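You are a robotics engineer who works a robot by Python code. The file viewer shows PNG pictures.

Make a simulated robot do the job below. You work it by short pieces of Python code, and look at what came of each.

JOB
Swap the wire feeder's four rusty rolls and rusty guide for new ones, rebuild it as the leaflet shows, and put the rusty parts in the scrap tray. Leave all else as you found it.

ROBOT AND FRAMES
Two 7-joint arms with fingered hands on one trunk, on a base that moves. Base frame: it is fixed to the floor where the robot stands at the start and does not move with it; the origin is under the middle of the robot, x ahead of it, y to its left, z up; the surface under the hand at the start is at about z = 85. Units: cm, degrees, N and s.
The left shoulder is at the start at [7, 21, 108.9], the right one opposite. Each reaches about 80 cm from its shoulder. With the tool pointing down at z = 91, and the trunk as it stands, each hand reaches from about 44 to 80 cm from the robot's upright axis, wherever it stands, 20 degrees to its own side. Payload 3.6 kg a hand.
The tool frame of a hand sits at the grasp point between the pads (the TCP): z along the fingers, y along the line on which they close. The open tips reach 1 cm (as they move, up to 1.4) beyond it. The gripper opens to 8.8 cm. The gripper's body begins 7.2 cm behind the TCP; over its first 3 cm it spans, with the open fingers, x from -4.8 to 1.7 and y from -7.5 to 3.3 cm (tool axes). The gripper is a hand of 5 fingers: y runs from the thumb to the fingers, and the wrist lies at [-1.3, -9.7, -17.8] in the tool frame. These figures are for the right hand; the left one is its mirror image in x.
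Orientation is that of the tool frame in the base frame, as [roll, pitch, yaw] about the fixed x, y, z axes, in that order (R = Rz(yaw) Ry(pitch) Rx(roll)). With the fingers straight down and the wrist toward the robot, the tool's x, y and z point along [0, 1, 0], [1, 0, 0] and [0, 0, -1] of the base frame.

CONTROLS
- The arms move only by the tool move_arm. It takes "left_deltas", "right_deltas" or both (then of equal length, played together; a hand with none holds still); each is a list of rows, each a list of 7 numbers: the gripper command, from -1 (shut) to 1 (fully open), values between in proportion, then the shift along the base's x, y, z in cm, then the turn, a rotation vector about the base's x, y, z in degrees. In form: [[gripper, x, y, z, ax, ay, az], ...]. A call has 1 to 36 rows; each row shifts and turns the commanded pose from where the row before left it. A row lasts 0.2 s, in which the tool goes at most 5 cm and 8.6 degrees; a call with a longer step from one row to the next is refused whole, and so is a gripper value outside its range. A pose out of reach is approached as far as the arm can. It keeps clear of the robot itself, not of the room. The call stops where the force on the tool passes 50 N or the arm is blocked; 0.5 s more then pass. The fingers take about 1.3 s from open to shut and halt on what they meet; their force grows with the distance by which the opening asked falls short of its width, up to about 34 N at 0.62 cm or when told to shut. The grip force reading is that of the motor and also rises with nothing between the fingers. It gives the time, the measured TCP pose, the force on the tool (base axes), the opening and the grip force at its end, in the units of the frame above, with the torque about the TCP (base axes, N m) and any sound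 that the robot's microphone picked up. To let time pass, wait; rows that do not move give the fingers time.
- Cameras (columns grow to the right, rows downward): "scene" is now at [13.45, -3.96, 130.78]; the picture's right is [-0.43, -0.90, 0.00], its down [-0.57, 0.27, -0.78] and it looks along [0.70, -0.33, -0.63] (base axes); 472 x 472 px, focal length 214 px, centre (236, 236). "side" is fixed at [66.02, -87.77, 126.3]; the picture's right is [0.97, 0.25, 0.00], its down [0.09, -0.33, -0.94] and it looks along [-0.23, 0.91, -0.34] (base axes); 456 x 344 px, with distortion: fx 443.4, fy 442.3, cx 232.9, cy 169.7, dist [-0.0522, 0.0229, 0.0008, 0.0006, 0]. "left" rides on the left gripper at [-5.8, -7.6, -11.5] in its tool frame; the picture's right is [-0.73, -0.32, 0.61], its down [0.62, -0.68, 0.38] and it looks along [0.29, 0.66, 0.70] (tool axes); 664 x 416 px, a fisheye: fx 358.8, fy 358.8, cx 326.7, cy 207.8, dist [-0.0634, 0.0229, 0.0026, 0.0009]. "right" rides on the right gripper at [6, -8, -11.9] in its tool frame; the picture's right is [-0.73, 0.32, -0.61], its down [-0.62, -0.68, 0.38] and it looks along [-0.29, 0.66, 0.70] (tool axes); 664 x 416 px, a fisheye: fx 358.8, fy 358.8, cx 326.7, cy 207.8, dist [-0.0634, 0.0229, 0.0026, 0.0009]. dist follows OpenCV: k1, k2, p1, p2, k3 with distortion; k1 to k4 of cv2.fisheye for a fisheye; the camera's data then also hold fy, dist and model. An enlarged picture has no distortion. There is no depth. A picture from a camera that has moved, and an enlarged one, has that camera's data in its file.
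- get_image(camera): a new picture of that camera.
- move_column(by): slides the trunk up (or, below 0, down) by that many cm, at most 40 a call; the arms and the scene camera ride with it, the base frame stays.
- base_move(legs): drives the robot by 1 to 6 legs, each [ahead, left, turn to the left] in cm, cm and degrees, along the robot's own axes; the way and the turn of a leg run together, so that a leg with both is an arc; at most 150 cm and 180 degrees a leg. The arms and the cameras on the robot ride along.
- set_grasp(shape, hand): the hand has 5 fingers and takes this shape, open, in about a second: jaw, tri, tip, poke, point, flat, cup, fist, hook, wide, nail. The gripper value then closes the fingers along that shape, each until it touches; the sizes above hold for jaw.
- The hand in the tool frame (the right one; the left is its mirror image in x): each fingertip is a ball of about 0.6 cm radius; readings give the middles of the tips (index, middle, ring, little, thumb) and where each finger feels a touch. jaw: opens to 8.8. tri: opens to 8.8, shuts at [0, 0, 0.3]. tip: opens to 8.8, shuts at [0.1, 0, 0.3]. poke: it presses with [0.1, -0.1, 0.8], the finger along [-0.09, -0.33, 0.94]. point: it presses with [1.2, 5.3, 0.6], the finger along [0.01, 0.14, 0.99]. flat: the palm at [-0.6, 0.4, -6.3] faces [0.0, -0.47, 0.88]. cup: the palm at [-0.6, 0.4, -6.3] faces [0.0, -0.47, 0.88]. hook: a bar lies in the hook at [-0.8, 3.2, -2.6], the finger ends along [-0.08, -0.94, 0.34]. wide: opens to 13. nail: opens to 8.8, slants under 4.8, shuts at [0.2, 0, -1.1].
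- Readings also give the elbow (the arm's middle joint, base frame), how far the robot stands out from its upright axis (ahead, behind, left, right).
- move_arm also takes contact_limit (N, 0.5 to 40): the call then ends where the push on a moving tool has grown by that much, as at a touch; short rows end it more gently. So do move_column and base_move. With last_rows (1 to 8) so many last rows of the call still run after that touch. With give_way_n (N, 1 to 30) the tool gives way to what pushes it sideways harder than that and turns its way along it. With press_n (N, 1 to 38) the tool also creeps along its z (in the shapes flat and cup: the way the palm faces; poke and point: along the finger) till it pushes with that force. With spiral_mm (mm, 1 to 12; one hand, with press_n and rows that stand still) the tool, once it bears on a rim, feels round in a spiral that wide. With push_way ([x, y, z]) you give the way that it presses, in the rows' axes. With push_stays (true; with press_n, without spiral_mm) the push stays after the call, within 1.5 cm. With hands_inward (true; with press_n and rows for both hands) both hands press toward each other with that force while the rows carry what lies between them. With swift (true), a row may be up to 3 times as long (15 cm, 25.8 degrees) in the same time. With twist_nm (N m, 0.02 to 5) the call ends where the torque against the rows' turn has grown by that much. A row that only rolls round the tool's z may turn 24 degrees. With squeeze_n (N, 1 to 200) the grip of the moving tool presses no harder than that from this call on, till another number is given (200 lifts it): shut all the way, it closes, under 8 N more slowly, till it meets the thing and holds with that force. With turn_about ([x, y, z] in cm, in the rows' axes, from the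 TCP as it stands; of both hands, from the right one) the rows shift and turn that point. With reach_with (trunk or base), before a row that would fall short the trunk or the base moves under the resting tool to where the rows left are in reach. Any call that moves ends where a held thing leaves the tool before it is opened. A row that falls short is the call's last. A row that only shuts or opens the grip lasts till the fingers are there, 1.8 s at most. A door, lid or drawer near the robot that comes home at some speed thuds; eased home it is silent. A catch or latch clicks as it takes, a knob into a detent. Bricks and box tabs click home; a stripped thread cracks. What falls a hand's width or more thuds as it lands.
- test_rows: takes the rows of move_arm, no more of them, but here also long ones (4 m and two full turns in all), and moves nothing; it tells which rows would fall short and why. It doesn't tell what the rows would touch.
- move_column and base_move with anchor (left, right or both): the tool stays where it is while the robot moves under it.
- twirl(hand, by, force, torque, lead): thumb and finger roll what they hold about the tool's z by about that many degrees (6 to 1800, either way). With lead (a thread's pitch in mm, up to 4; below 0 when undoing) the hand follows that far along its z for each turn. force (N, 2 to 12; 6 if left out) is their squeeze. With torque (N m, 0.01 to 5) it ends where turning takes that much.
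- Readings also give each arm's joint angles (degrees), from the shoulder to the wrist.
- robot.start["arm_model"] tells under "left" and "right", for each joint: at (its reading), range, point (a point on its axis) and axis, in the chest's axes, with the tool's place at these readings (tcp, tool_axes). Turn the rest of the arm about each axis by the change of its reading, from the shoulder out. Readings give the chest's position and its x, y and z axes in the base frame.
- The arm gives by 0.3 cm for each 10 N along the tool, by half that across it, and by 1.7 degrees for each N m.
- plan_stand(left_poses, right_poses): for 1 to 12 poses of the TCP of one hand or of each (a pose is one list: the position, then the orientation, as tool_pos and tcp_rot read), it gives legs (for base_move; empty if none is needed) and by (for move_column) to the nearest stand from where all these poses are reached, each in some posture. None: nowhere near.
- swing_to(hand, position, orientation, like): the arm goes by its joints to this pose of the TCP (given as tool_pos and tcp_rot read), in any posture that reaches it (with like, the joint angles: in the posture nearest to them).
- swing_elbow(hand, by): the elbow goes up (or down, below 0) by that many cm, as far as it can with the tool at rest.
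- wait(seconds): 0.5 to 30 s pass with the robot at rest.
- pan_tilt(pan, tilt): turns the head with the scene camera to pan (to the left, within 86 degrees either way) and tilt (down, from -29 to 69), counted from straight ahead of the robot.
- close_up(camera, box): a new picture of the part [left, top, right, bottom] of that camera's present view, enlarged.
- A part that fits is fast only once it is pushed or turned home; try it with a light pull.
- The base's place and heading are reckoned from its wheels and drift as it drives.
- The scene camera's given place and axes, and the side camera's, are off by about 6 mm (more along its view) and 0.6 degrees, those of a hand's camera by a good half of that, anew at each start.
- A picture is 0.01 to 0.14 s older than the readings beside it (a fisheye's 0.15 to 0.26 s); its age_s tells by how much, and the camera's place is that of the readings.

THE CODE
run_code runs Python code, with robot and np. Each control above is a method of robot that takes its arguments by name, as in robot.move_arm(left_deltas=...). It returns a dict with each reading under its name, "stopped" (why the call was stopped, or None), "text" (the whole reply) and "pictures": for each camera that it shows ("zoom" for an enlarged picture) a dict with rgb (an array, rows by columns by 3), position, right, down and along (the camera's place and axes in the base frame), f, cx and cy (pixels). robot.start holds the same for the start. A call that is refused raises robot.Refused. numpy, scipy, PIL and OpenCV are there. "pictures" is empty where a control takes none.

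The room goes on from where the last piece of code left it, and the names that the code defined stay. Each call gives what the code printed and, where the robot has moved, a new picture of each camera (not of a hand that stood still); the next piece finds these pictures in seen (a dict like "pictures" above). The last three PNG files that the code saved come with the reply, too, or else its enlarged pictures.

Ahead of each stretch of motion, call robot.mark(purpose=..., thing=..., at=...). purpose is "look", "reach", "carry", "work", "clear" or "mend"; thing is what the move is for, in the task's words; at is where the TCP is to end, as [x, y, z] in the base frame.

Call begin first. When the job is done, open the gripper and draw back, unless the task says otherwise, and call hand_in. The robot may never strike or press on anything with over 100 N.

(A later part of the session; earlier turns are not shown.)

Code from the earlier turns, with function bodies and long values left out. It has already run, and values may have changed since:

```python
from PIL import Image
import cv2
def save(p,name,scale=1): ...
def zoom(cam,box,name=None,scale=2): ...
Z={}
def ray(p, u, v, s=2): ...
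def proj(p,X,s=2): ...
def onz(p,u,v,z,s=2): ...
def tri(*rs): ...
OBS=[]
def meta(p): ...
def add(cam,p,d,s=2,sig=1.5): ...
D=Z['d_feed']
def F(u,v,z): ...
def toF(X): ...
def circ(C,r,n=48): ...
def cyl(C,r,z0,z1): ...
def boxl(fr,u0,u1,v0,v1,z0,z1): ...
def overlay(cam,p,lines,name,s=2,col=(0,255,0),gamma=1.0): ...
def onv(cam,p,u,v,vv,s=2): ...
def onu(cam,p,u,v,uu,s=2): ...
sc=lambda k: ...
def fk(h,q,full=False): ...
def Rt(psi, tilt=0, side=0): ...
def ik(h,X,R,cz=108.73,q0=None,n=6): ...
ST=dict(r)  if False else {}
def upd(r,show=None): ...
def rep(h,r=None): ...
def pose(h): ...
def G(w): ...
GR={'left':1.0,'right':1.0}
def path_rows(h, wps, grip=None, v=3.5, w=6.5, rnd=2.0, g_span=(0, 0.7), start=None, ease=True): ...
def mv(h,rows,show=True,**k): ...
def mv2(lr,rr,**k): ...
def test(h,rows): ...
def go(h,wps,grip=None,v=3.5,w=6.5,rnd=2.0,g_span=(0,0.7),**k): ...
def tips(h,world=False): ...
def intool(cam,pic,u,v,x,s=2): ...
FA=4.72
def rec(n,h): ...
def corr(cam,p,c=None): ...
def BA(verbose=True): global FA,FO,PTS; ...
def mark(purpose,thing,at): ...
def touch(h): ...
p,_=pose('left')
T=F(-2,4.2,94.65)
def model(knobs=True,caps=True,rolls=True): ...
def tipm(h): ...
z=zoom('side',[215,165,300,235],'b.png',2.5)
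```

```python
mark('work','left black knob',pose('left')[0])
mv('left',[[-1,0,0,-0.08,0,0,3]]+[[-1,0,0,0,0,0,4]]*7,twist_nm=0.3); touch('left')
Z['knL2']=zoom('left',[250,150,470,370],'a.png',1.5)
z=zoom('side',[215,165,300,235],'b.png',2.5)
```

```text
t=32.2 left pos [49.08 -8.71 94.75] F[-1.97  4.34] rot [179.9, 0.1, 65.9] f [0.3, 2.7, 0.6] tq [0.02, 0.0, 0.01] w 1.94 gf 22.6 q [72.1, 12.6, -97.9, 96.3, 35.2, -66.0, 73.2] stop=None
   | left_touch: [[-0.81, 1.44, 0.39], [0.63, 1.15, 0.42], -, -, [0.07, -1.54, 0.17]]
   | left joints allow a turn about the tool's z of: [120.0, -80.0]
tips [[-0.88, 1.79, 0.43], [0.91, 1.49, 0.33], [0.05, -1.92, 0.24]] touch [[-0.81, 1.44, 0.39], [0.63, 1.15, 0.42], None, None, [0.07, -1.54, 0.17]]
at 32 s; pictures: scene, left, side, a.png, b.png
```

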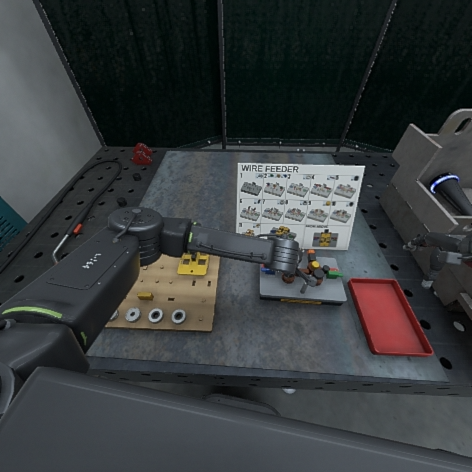

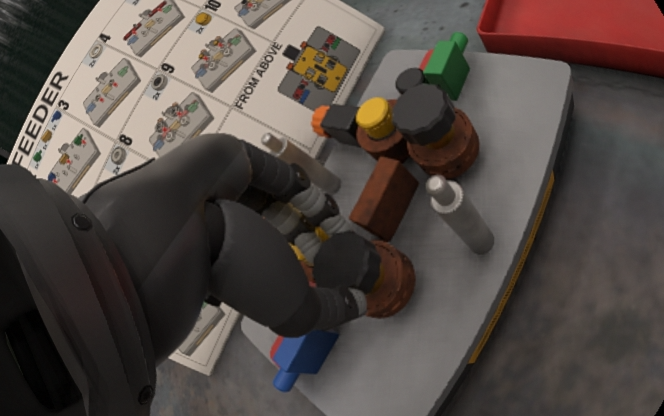

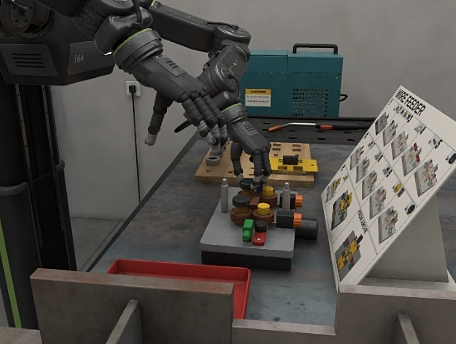

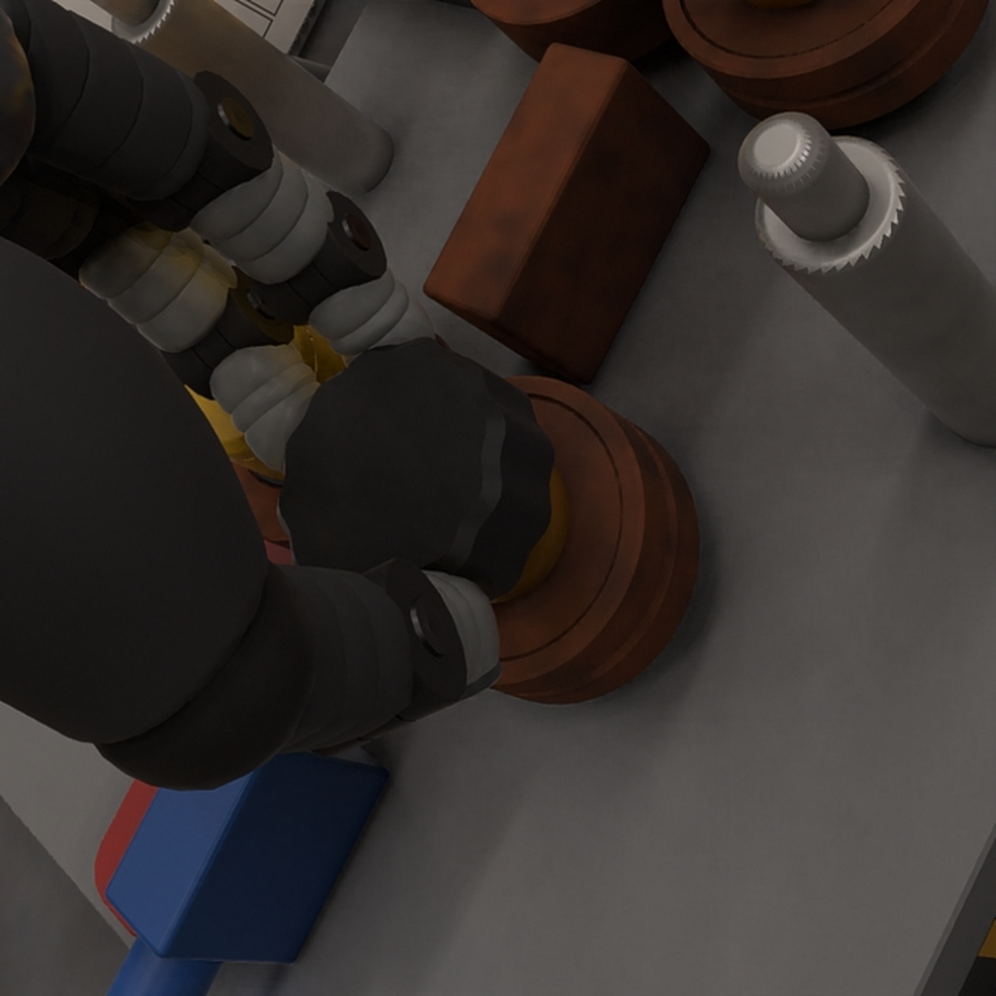

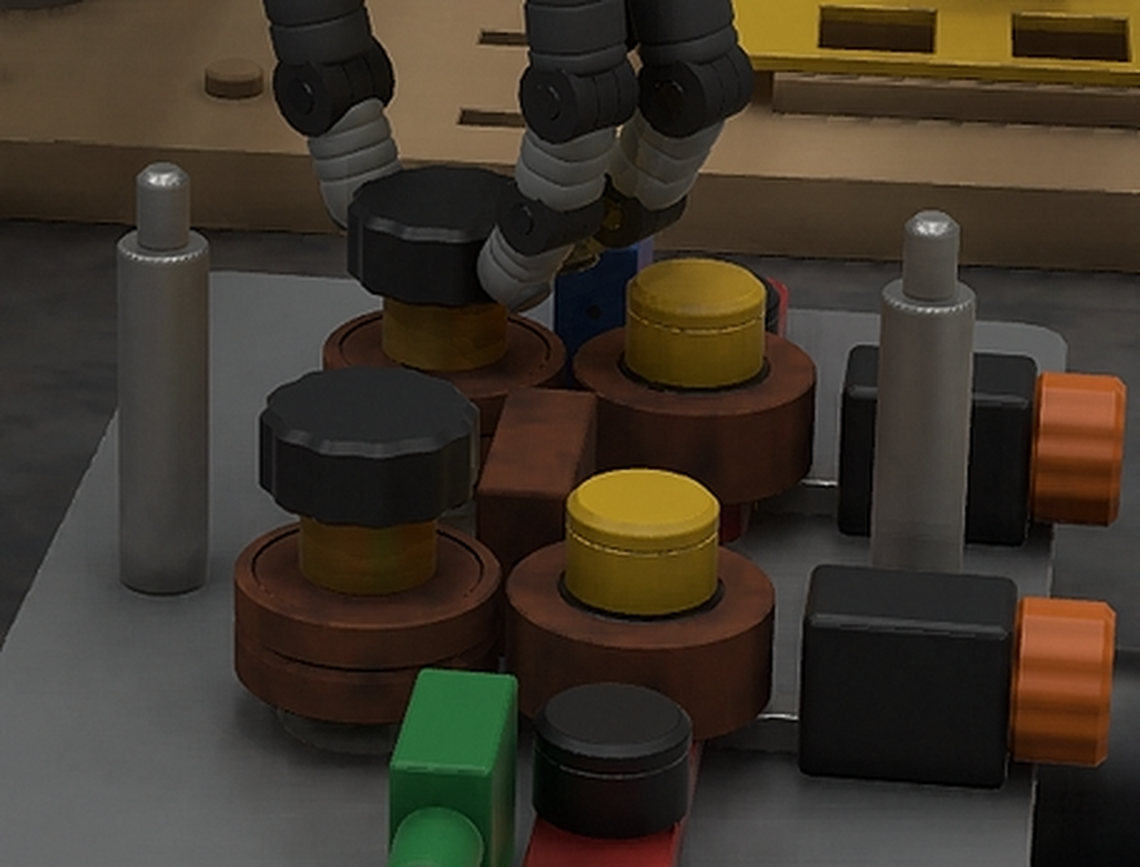

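```python
zs0=z
try:
    mv('left',[[-1,0,0,0,0,0,6]]*10,twist_nm=0.3,press_n=4,push_way=[0,0,1])
except robot.Refused as e:
    print('refused',e)
touch('left')
Z['knL3']=zoom('left',[250,150,470,370],'a.png',1.5)
z=zoom('side',[215,165,300,235],'b.png',2.5)
```

```text
t=34.8 left pos [48.92 -8.61 94.94] F[-2.12  4.46] rot [-179.8, -0.1, 125.8] f [-5.2, 3.4, -4.4] tq [0.05, 0.0, -0.03] w 1.92 gf 21.2 q [92.3, -13.1, -122.6, 78.3, 69.9, -82.0, 134.3] stop=None
   | left_touch: [[-0.6, 1.4, 0.34], [0.6, 1.17, 0.5], -, -, [0.04, -1.63, 0.2]]
   | left joints allow a turn about the tool's z of: [100.0, -20.0]
tips [[-0.67, 1.71, 0.38], [0.91, 1.49, 0.33], [0.23, -1.92, 0.15]] touch [[-0.6, 1.4, 0.34], [0.6, 1.17, 0.5], None, None, [0.04, -1.63, 0.2]]
at 35 s; pictures: scene, left, side, a.png, b.png
```

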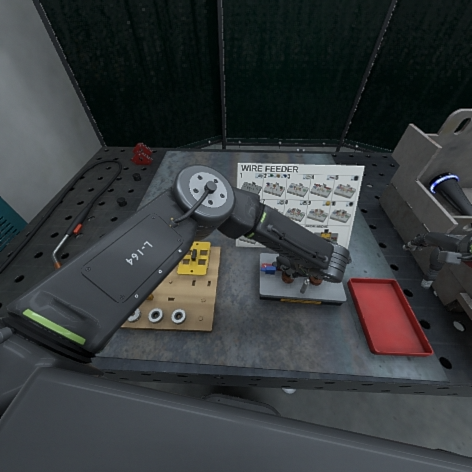

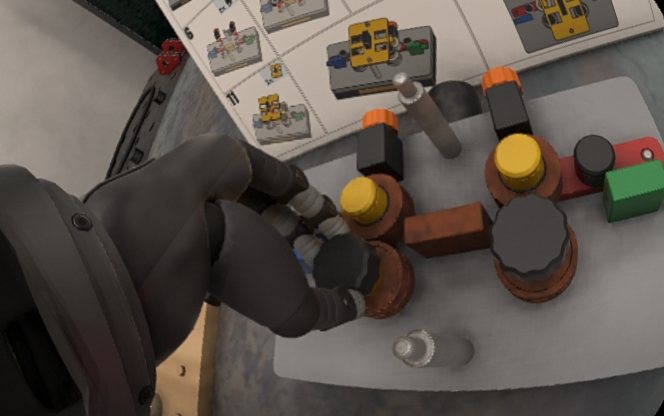

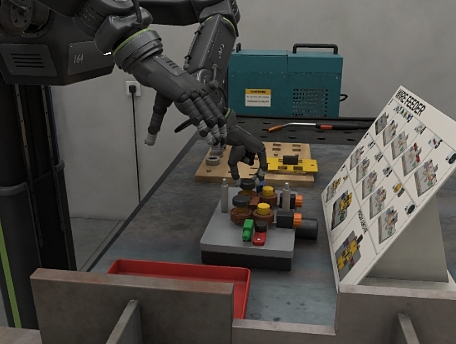

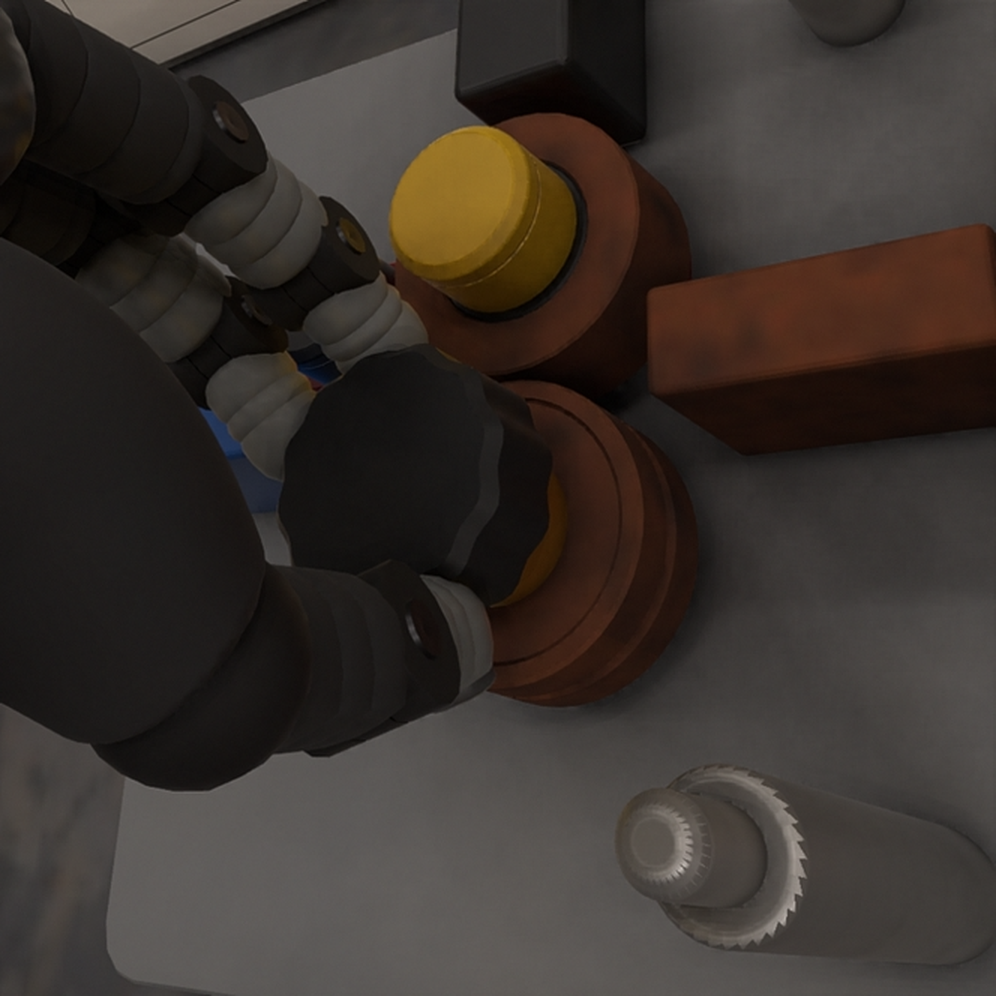

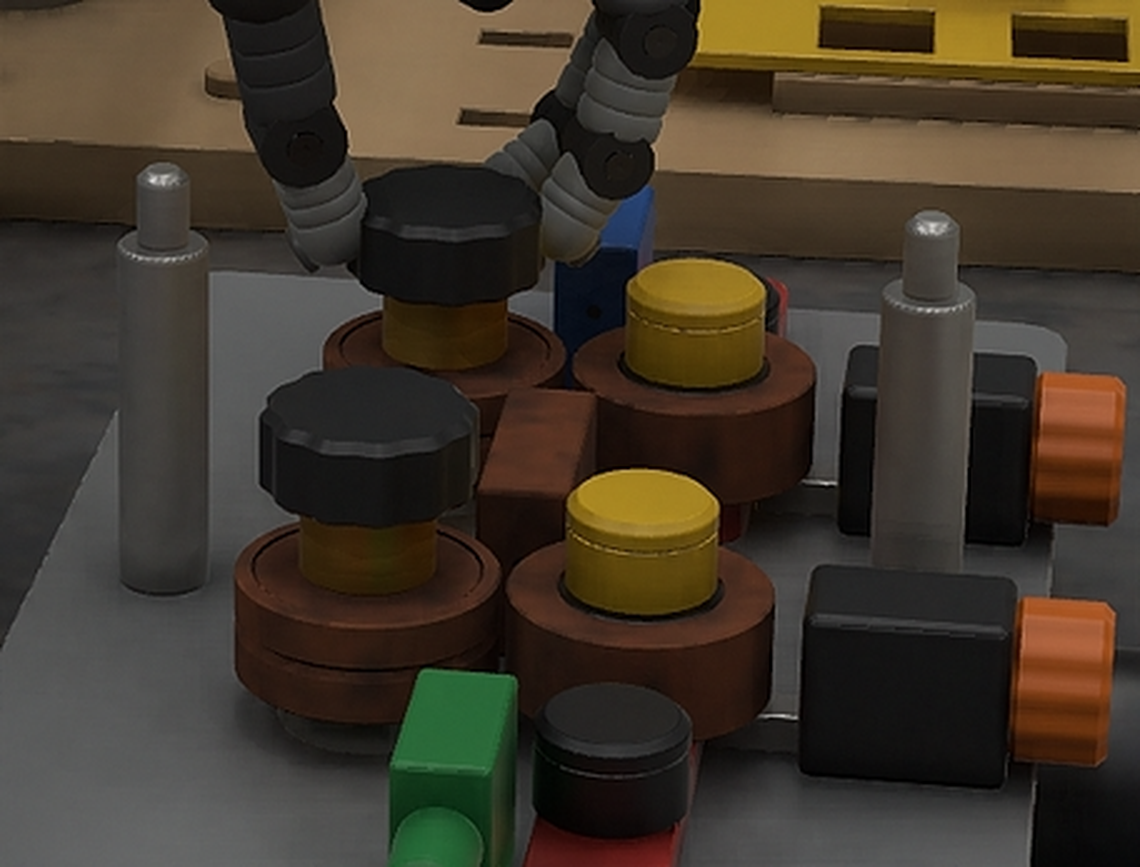

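```python
def samp(cam,p,X):
    uv=proj(corr(cam,p),X,1); a=p['rgb'].astype(np.float32)
    return cv2.remap(a,uv[:,0].astype(np.float32)[None],uv[:,1].astype(np.float32)[None],cv2.INTER_CUBIC)[0]
def edge(p,v0,r,z0,z1,angs=np.arange(-115,-60,2),ch=0):
    zs=np.linspace(z0,z1,81); prof=np.zeros(81)
    for a in angs:
        c=F(-2+r*np.cos(np.radians(a+10)),v0+r*np.sin(np.radians(a+10)),0)
        prof+=samp('side',p,np.array([[c[0],c[1],zz] for zz in zs]))[:,ch]
    prof/=len(angs); m=(prof[:15].mean()+prof[-15:].mean())/2
    i=np.where((prof[:-1]-m)*(prof[1:]-m)<=0)[0]
    return [round(float(zs[k]+(m-prof[k])/(prof[k+1]-prof[k])*(zs[1]-zs[0])),3) for k in i]
for n,p in [('start',D),('31',zs0),('91',z)]:
    print(n,'R bottom',edge(p,-4.2,1.55,93.35,94.05,np.arange(-115,-85,2)),'L bottom',edge(p,4.2,1.55,93.35,94.05,np.arange(-115,-85,2)),'L top',edge(p,4.2,1.5,94.6,95.3,np.arange(70,110,2)))
def crop(p,b,s):
    return np.array(Image.fromarray(p['rgb'].astype(np.uint8)).crop(b).resize(((b[2]-b[0])*s,(b[3]-b[1])*s),Image.LANCZOS))
a=np.hstack([crop(zs0,(120,50,235,170),5),crop(z,(120,50,235,170),5)]); Image.fromarray((255*(a/255.)**0.6).astype(np.uint8)).save('a.png')
zz=zoom('left',[385,330,485,400],'b.png',1.5)
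zz=zoom('right',[245,45,320,105],'c.png',2)
```

```text
start R bottom [93.754] L bottom [93.959] L top [94.75]
31 R bottom [93.747] L bottom [93.74] L top [95.056]
91 R bottom [93.748] L bottom [93.762] L top [95.049]
at 35 s; pictures: a.png, b.png, c.png
```

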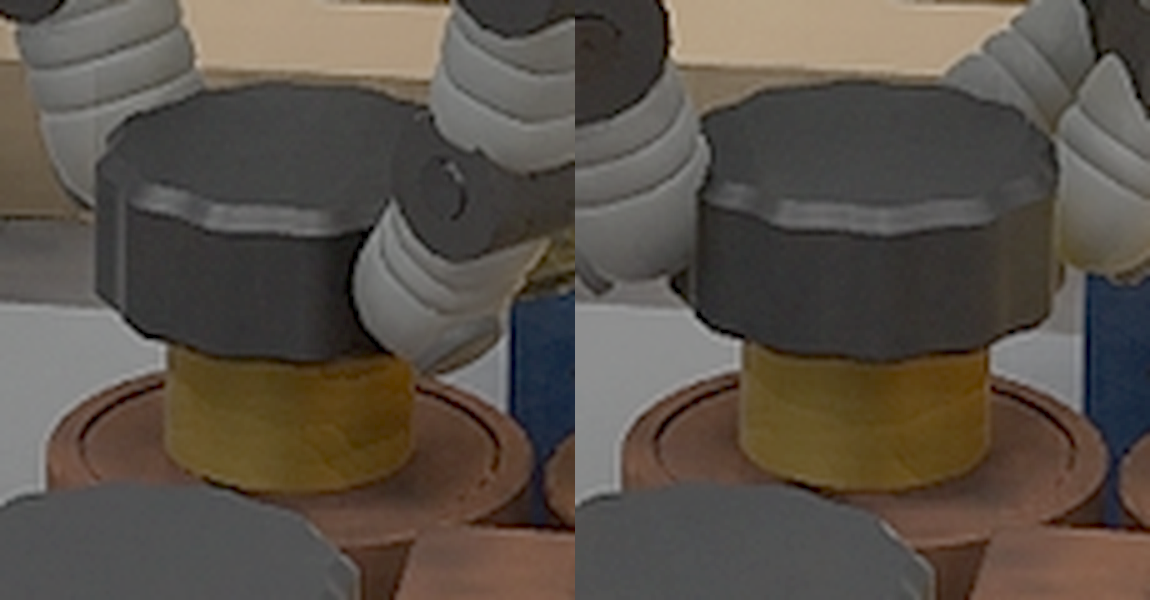

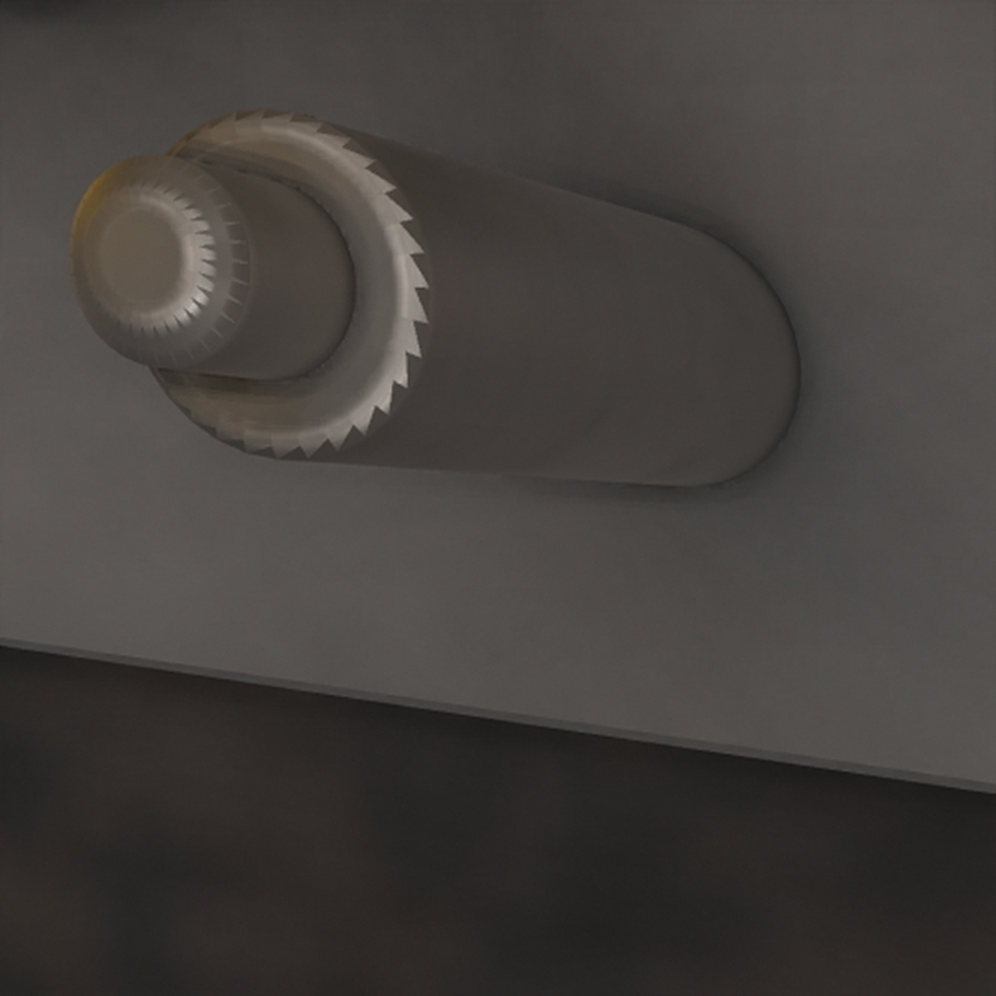

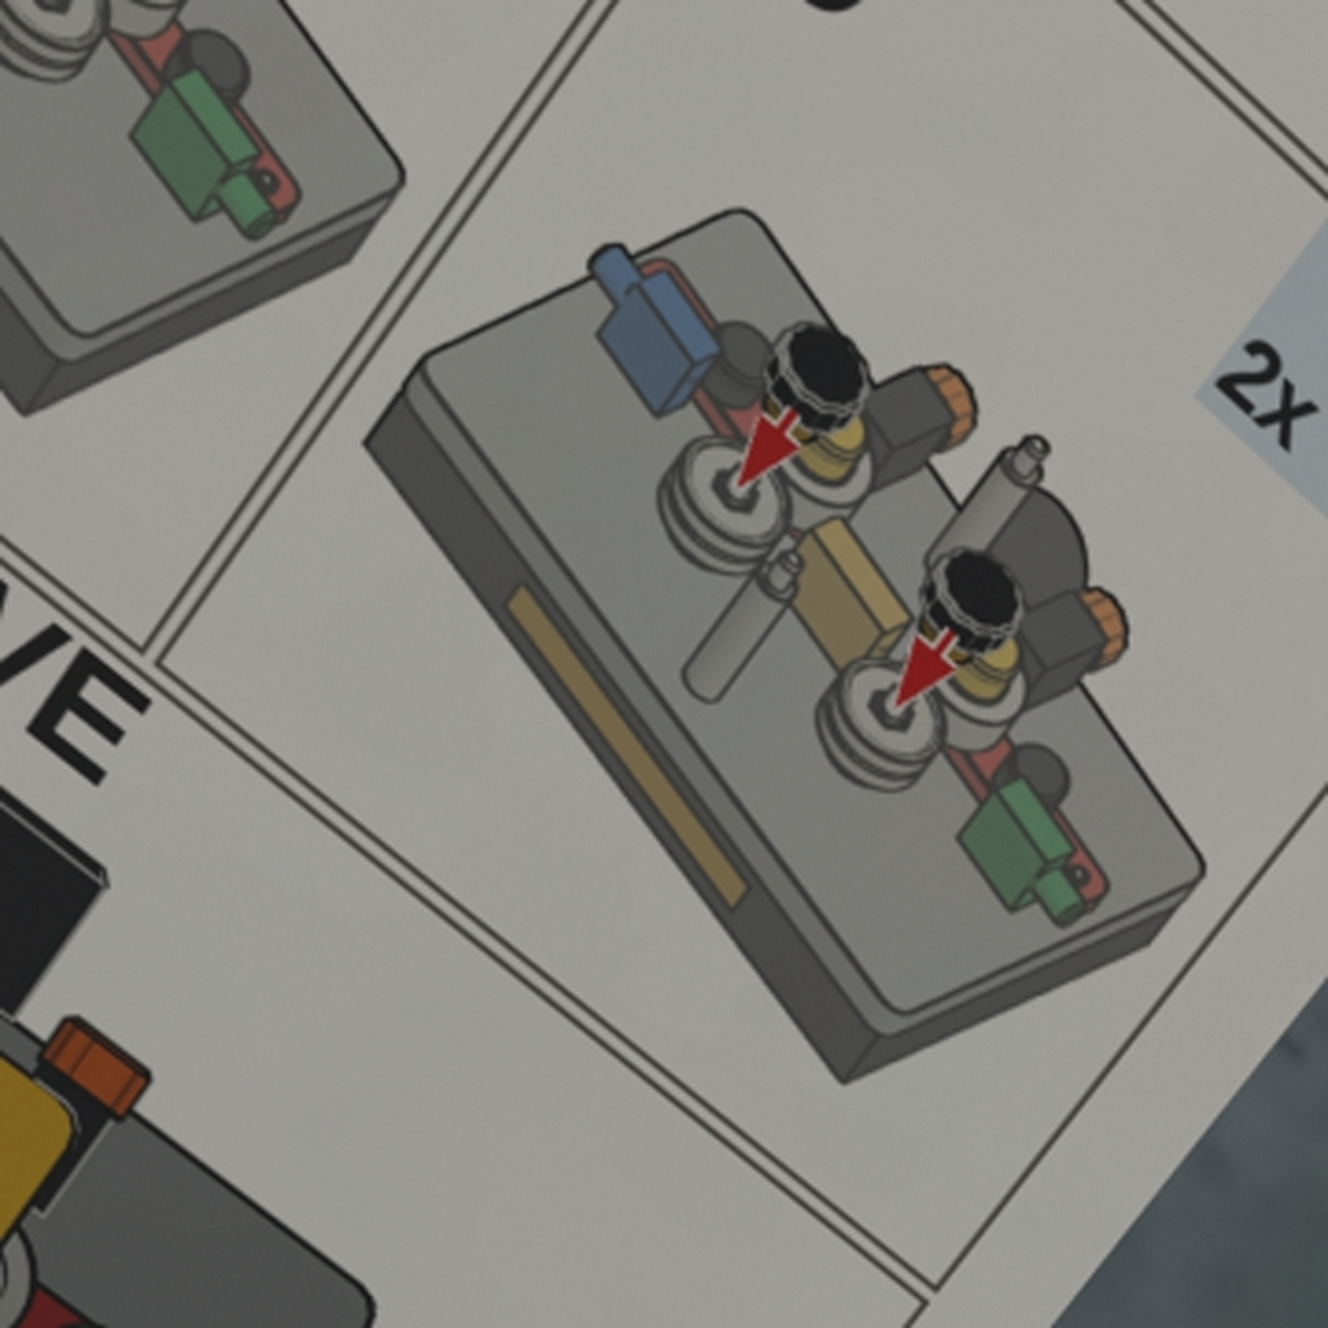

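```python
import matplotlib
ks=['knL0','knL1','knL2','knL3']
rows_=[]
for k in ks:
    a=Z[k]['rgb'].astype(float)
    rows_.append(crop(Z[k],(320,290,490,420),4))
    pr=a[345:356].mean(0)  # a band through the right edges
    g=np.gradient(cv2.GaussianBlur(pr[None].astype(np.float32),(0,0),1.0)[0],axis=0)
    m=np.linalg.norm(g,axis=1); out=[]
    for i in range(355,480):
        if m[i]>m[i-1] and m[i]>=m[i+1] and m[i]>1.5:
            out.append((round(i+0.5*(m[i-1]-m[i+1])/(m[i-1]-2*m[i]+m[i+1]),2),round(m[i],1)))
    print(k,[(float(a_),float(b_)) for a_,b_ in out])
a=np.vstack([np.hstack(rows_[:2]),np.hstack(rows_[2:])]); Image.fromarray((255*(a/255.)**0.55).astype(np.uint8)).save('a.png')
```

```text
Traceback (most recent call last):
  File "code28", line 2, in <module>
    import matplotlib
ModuleNotFoundError: No module named 'matplotlib'
at 35 s; pictures: none, as the robot has not moved
```

```python
ks=['knL0','knL1','knL2','knL3']
rows_=[]
for k in ks:
    a=Z[k]['rgb'].astype(float)
    rows_.append(crop(Z[k],(320,290,490,420),4))
    pr=a[345:356].mean(0)
    g=np.gradient(cv2.GaussianBlur(pr[None].astype(np.float32),(0,0),1.0)[0],axis=0)
    m=np.linalg.norm(g,axis=1); out=[]
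    for i in range(355,480):
        if m[i]>m[i-1] and m[i]>=m[i+1] and m[i]>1.2:
            out.append((round(float(i+0.5*(m[i-1]-m[i+1])/(m[i-1]-2*m[i]+m[i+1])),2),round(float(m[i]),1)))
    print(k,out)
a=np.vstack([np.hstack(rows_[:2]),np.hstack(rows_[2:])]); Image.fromarray((255*(a/255.)**0.55).astype(np.uint8)).save('a.png')
```

```text
knL0 [(354.61, 5.5), (367.69, 3.6), (371.96, 2.1), (401.99, 4.8), (404.93, 6.9), (419.05, 7.4), (435.92, 4.4), (441.48, 3.5), (455.85, 6.7), (468.59, 4.4), (472.0, 4.3)]
knL1 [(366.07, 6.0), (375.47, 2.6), (378.13, 3.1), (391.45, 1.2), (412.03, 1.7), (415.12, 3.5), (429.28, 7.3), (445.65, 4.0), (451.3, 3.3), (465.32, 7.8), (478.77, 5.5)]
knL2 [(365.76, 8.4), (376.96, 2.9), (381.39, 2.1), (402.27, 1.6), (407.96, 1.3), (411.85, 5.2), (414.92, 5.6), (424.73, 2.0), (428.97, 9.8), (445.91, 2.5), (451.07, 4.2), (465.12, 7.2), (472.93, 3.2)]
knL3 [(365.08, 11.2), (376.72, 3.1), (382.09, 1.4), (388.94, 1.3), (411.6, 5.3), (414.61, 6.1), (424.3, 2.1), (428.37, 10.6), (444.68, 2.4), (450.28, 6.6), (464.03, 5.5), (474.08, 2.6)]
at 35 s; pictures: a.png
```

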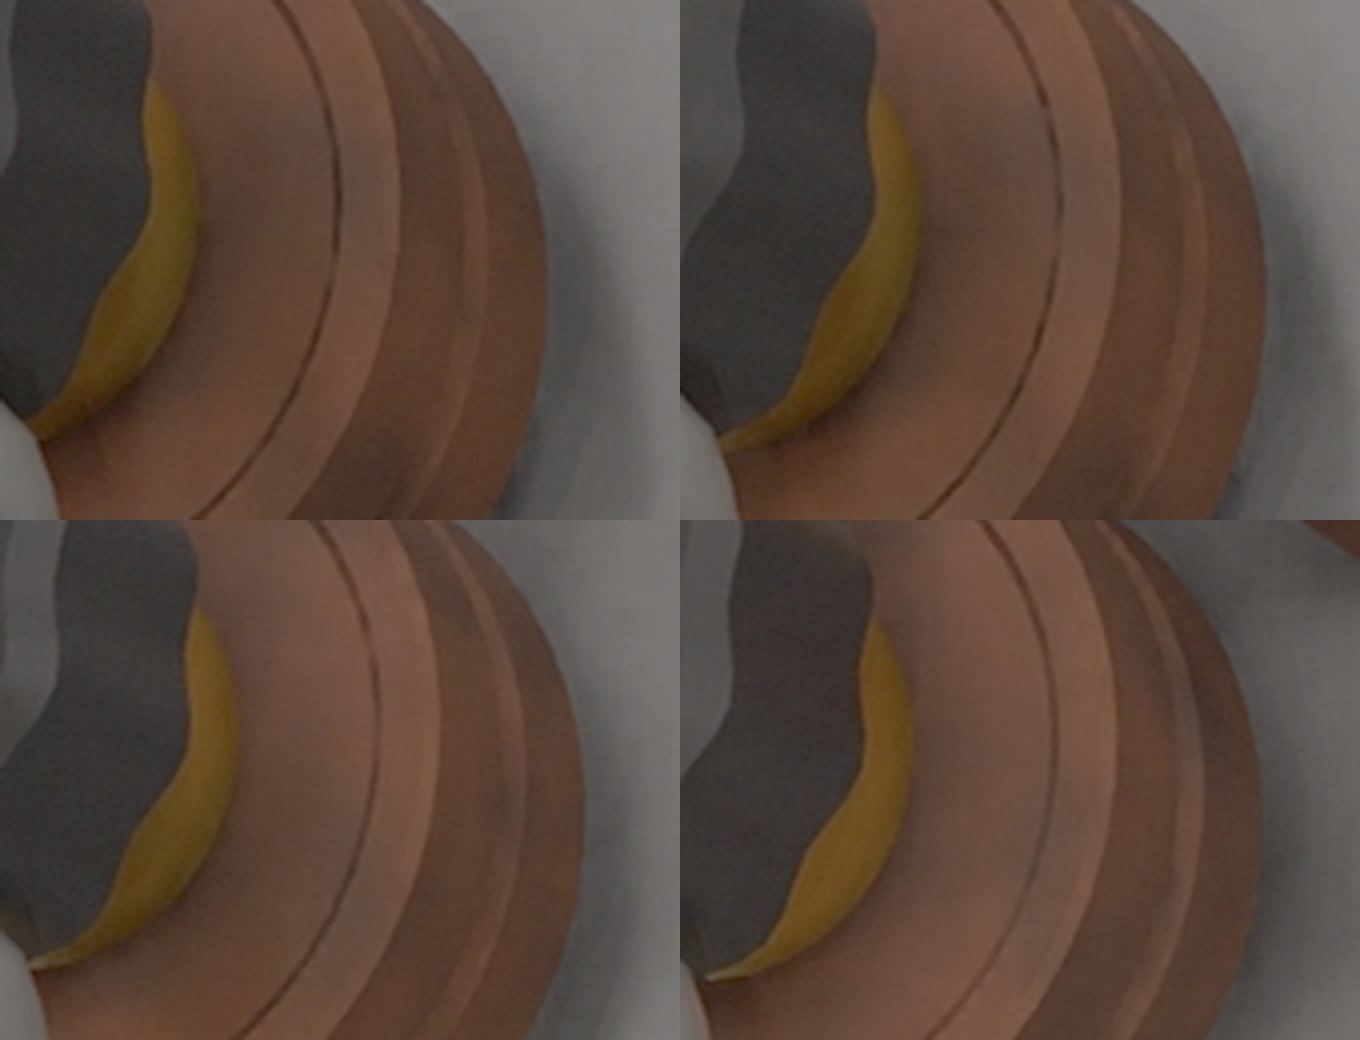

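```python
p,R=pose('left')
mv('left',[[G(3.0),0,0,0,0,0,0]]); p,R=pose('left')
T=F(-2.0,4.3,94.45); d=T-p
mv('left',[[G(3.0),*d,0,0,0],[-1,0,0,0,0,0,0]],squeeze_n=34)
mv('left',[[-1,0,0,0,0,0,0]]*3); touch('left')
```

```text
t=37.0 left pos [48.88 -8.72 94.77] F[-2.17  4.35] rot [-179.7, -0.1, 125.9] f [-0.1, 0.3, -0.1] tq [0.01, 0.0, 0.03] w 2.99 gf 0.1 q [92.5, -13.0, -122.7, 78.8, 69.9, -82.0, 134.8] stop=None
   | left_mean force: [-0.21, 1.19, -0.1]
   | right_mean force: [-0.12, -0.16, -0.13]
   | left joints allow a turn about the tool's z of: [100.0, -20.0]
t=38.2 left pos [49.1  -8.84 94.71] F[-1.96  4.21] rot [-179.8, -0.1, 125.8] f [-1.8, -1.3, 0.7] tq [0.04, -0.03, -0.03] w 2.06 gf 34.0 q [93.1, -13.7, -123.7, 77.6, 71.1, -80.8, 134.3] stop=None
   | left_touch: [[-0.54, 1.24, 0.3], [0.34, 1.25, 0.35], -, -, [0.18, -1.8, 0.26]]
   | left joints allow a turn about the tool's z of: [100.0, -20.0]
t=39.1 left pos [49.18 -8.94 94.75] F[-1.89  4.11] rot [-179.8, -0.2, 125.8] f [-2.6, -1.0, -0.1] tq [0.02, -0.03, -0.04] w 1.83 gf 34.1 q [93.1, -13.8, -123.6, 77.5, 71.2, -80.9, 134.2] stop=None
   | left_mean force: [-2.86, -0.39, 0.41]
   | left_touch: [[-0.38, 1.18, 0.29], [0.47, 1.28, 0.41], -, -, [0.31, -1.87, 0.18]]
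   | right_mean force: [0.24, 0.06, 0.19]
   | left joints allow a turn about the tool's z of: [100.0, -20.0]
tips [[-0.49, 1.53, 0.34], [0.6, 1.53, 0.37], [0.25, -2.07, 0.21]] touch [[-0.38, 1.18, 0.29], [0.47, 1.28, 0.41], None, None, [0.31, -1.87, 0.18]]
at 39 s; pictures: scene, side
```

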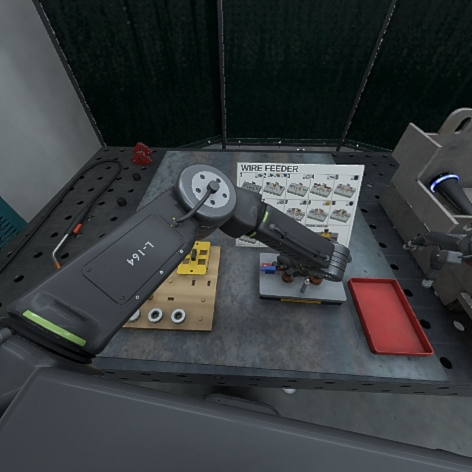

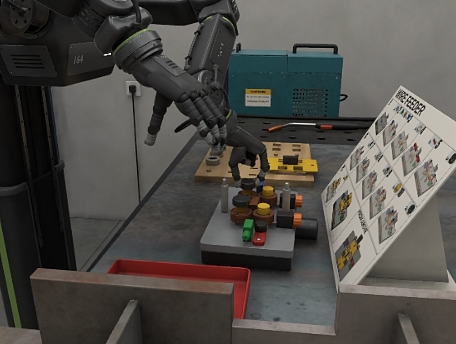

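```python
mv('left',[[-1,-0.03,0,0.2,0,0,0]]*4+[[-1,0,0,0.2,0,0,0]]*6+[[-1,0,0,0.4,0,0,0]]*2,contact_limit=30); touch('left')
Z['knL4']=zoom('left',[250,150,470,370],'a.png',1.5)
z=zoom('side',[215,165,300,235],'b.png',2.5)
```

```text
t=41.3 left pos [49.04 -8.83 94.81] F[-2.02  4.23] rot [180.0, -0.2, 126.0] f [-1.7, -1.4, -9.2] tq [0.03, -0.11, 0.0] w 1.64 gf 34.0 q [93.8, -13.9, -124.2, 78.4, 71.6, -80.6, 135.2] stop=stopped in row 8 (left hand): the force on the tool changed by as much as was asked; the commanded pose now lies on the row's line, as far along as the tool got
   | left_touch: [[-0.29, 1.33, 0.26], [0.48, 1.19, 0.5], -, -, [-0.02, -1.77, 0.23]]
   | left joints allow a turn about the tool's z of: [100.0, -20.0]
   | stopped in row 8 (left hand): the force on the tool changed by as much as was asked; the commanded pose now lies on the row's line, as far along as the tool got
tips [[-0.49, 1.53, 0.34], [0.68, 1.47, 0.46], [0.0, -2.09, 0.23]] touch [[-0.29, 1.33, 0.26], [0.48, 1.19, 0.5], None, None, [-0.02, -1.77, 0.23]]
at 41 s; pictures: scene, side, a.png, b.png
```

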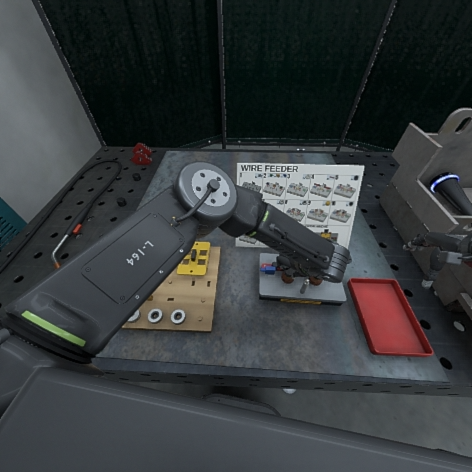

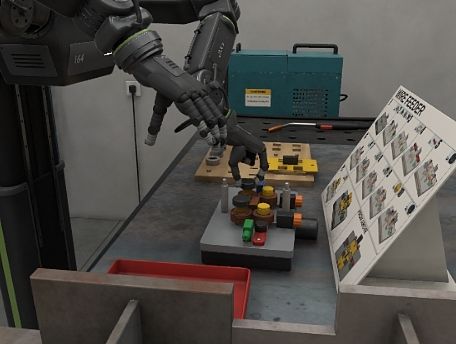

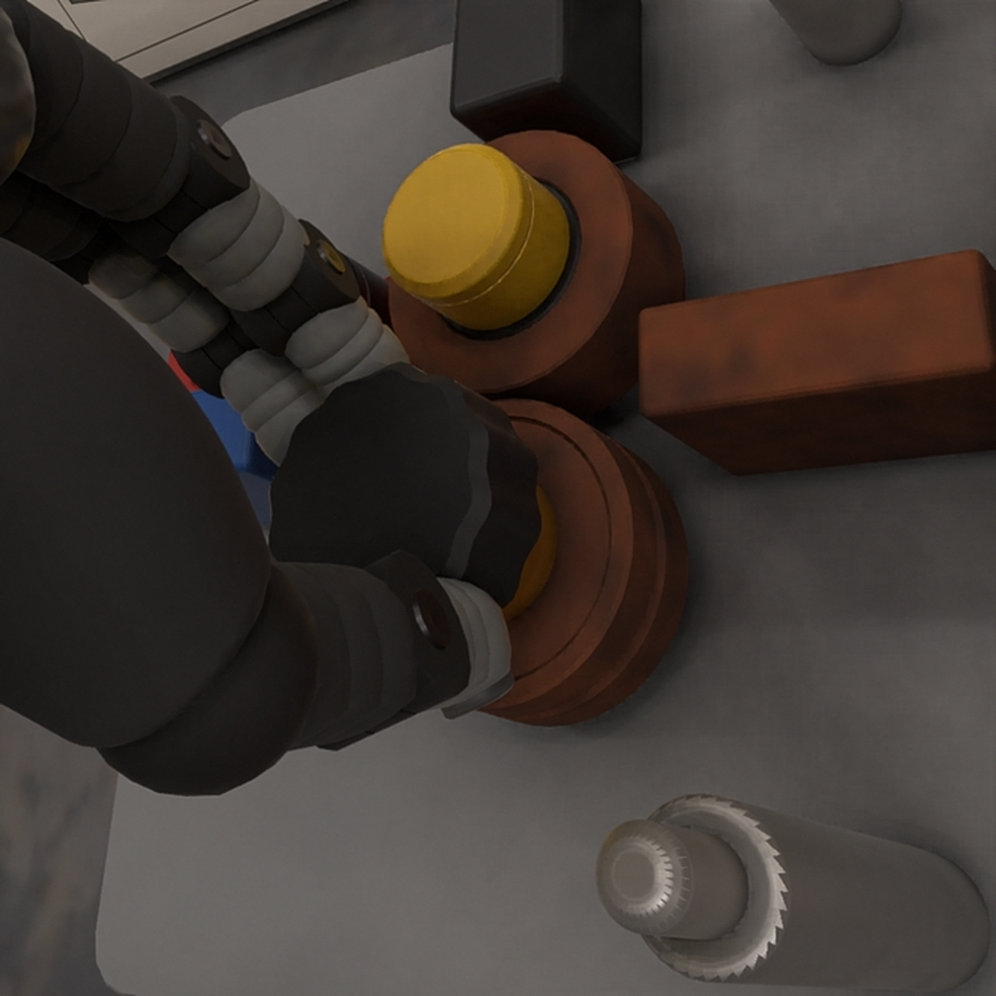

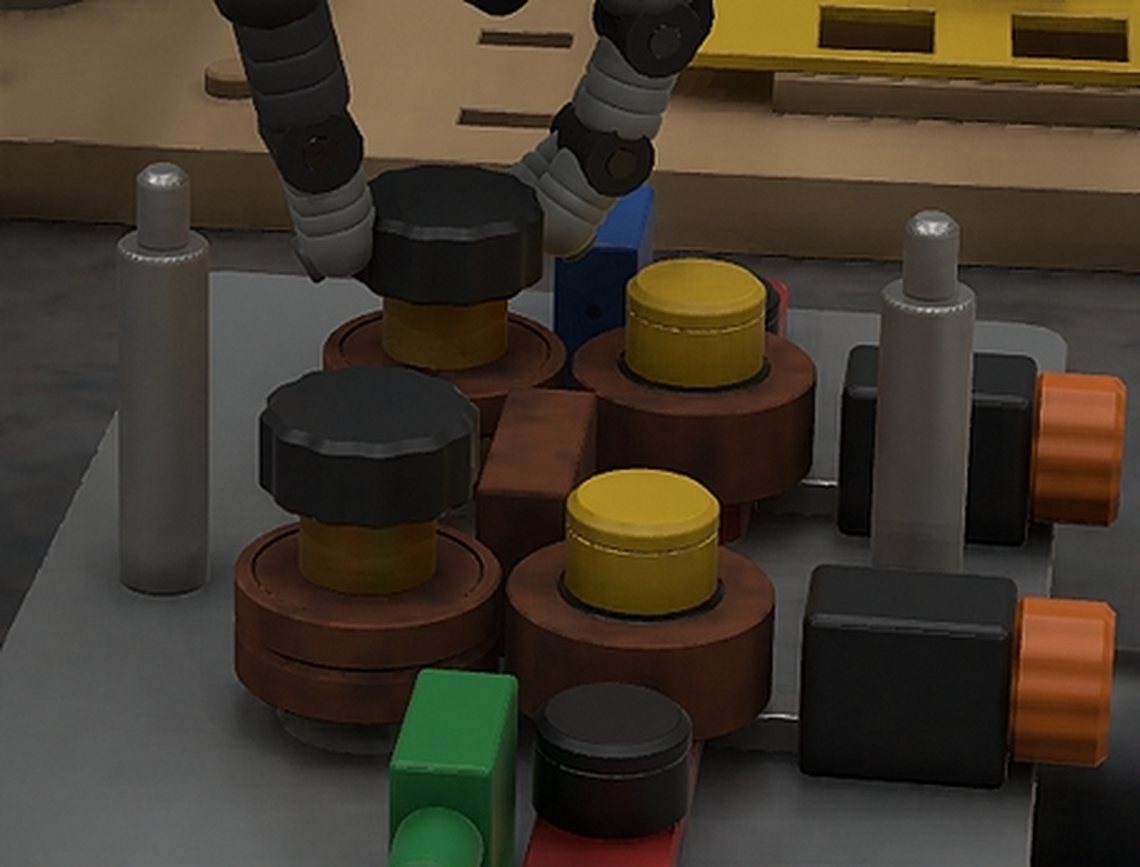

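```python
zs1=z
mark('work','left black knob',F(-2,4.2,94.6))
mv('left',[[G(3.6),0,0,-0.2,0,0,0]],show=False)
go('left',[(F(-2,4.22,94.7),Rt(FA-60))],w=8)
upd(robot.set_grasp(shape='tip',hand='left'),'left'); GR['left']=1.0; print(tips('left'))
zs2=zoom('side',[215,165,300,235])
r=upd(robot.twirl(hand='left',by=-360,force=8,lead=-1.0),'left'); touch('left')
z=zoom('side',[215,165,300,235],'b.png',2.5)
Z['knL5']=zoom('left',[250,150,470,370],'a.png',1.5)
for n,p in [('before',zs2),('after',z)]:
    print(n,'L bottom',edge(p,4.2,1.55,93.35,94.25,np.arange(-115,-85,2)),'L top',edge(p,4.2,1.5,94.6,95.5,np.arange(70,110,2)))
```

```text
t=45.5 left pos [49.12 -8.92 94.65] F[-1.95  4.13] rot [179.7, -0.1, 34.8] f [-0.1, 0.3, 0.6] tq [0.0, 0.02, 0.02] w 3.62 gf 0.1 q [89.2, 12.3, -117.8, 92.9, 56.1, -31.6, 48.8] stop=None
   | left joints allow a turn about the tool's z of: [10.0, -110.0]
t=46.4 left pos [49.11 -8.7  94.69] F[-1.94  4.35] rot [179.5, -0.3, 34.9] f [0.9, 0.1, -0.2] tq [0.0, -0.01, 0.01] w 8.54 gf 0.1 q [89.2, 12.5, -117.7, 93.4, 55.7, -31.8, 49.2] stop=None
[[-0.11  4.69  0.27]
 [ 0.69 -0.35 -3.56]
 [ 2.09 -0.65 -4.64]
 [ 3.07 -0.65 -5.23]
 [-0.02 -4.95  0.18]]
t=119.3 left pos [49.04 -8.91 94.92] F[-2.03  4.15] rot [-178.6, 0.6, 95.3] f [-0.5, 0.3, 0.0] tq [0.0, -0.01, -0.02] w 3.16 gf 0.0 q [92.9, -2.6, -120.5, 91.5, 54.0, -69.4, 115.4] stop=None
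   | left_mean force: [0.0, 0.4, -0.23]
   | right_mean force: [0.05, 0.07, -0.2]
   | fingers rolled: -360.0
   | strokes: 8
tips [[0.02, 2.33, 0.37], [0.76, -0.34, -3.99], [-0.04, -2.39, 0.24]] touch [[-0.29, 1.33, 0.26], [0.48, 1.19, 0.5], None, None, [-0.02, -1.77, 0.23]]
before L bottom [93.774] L top [95.053]
after L bottom [93.886] L top [95.125]
at 119 s; pictures: scene, left, side, b.png, a.png
```

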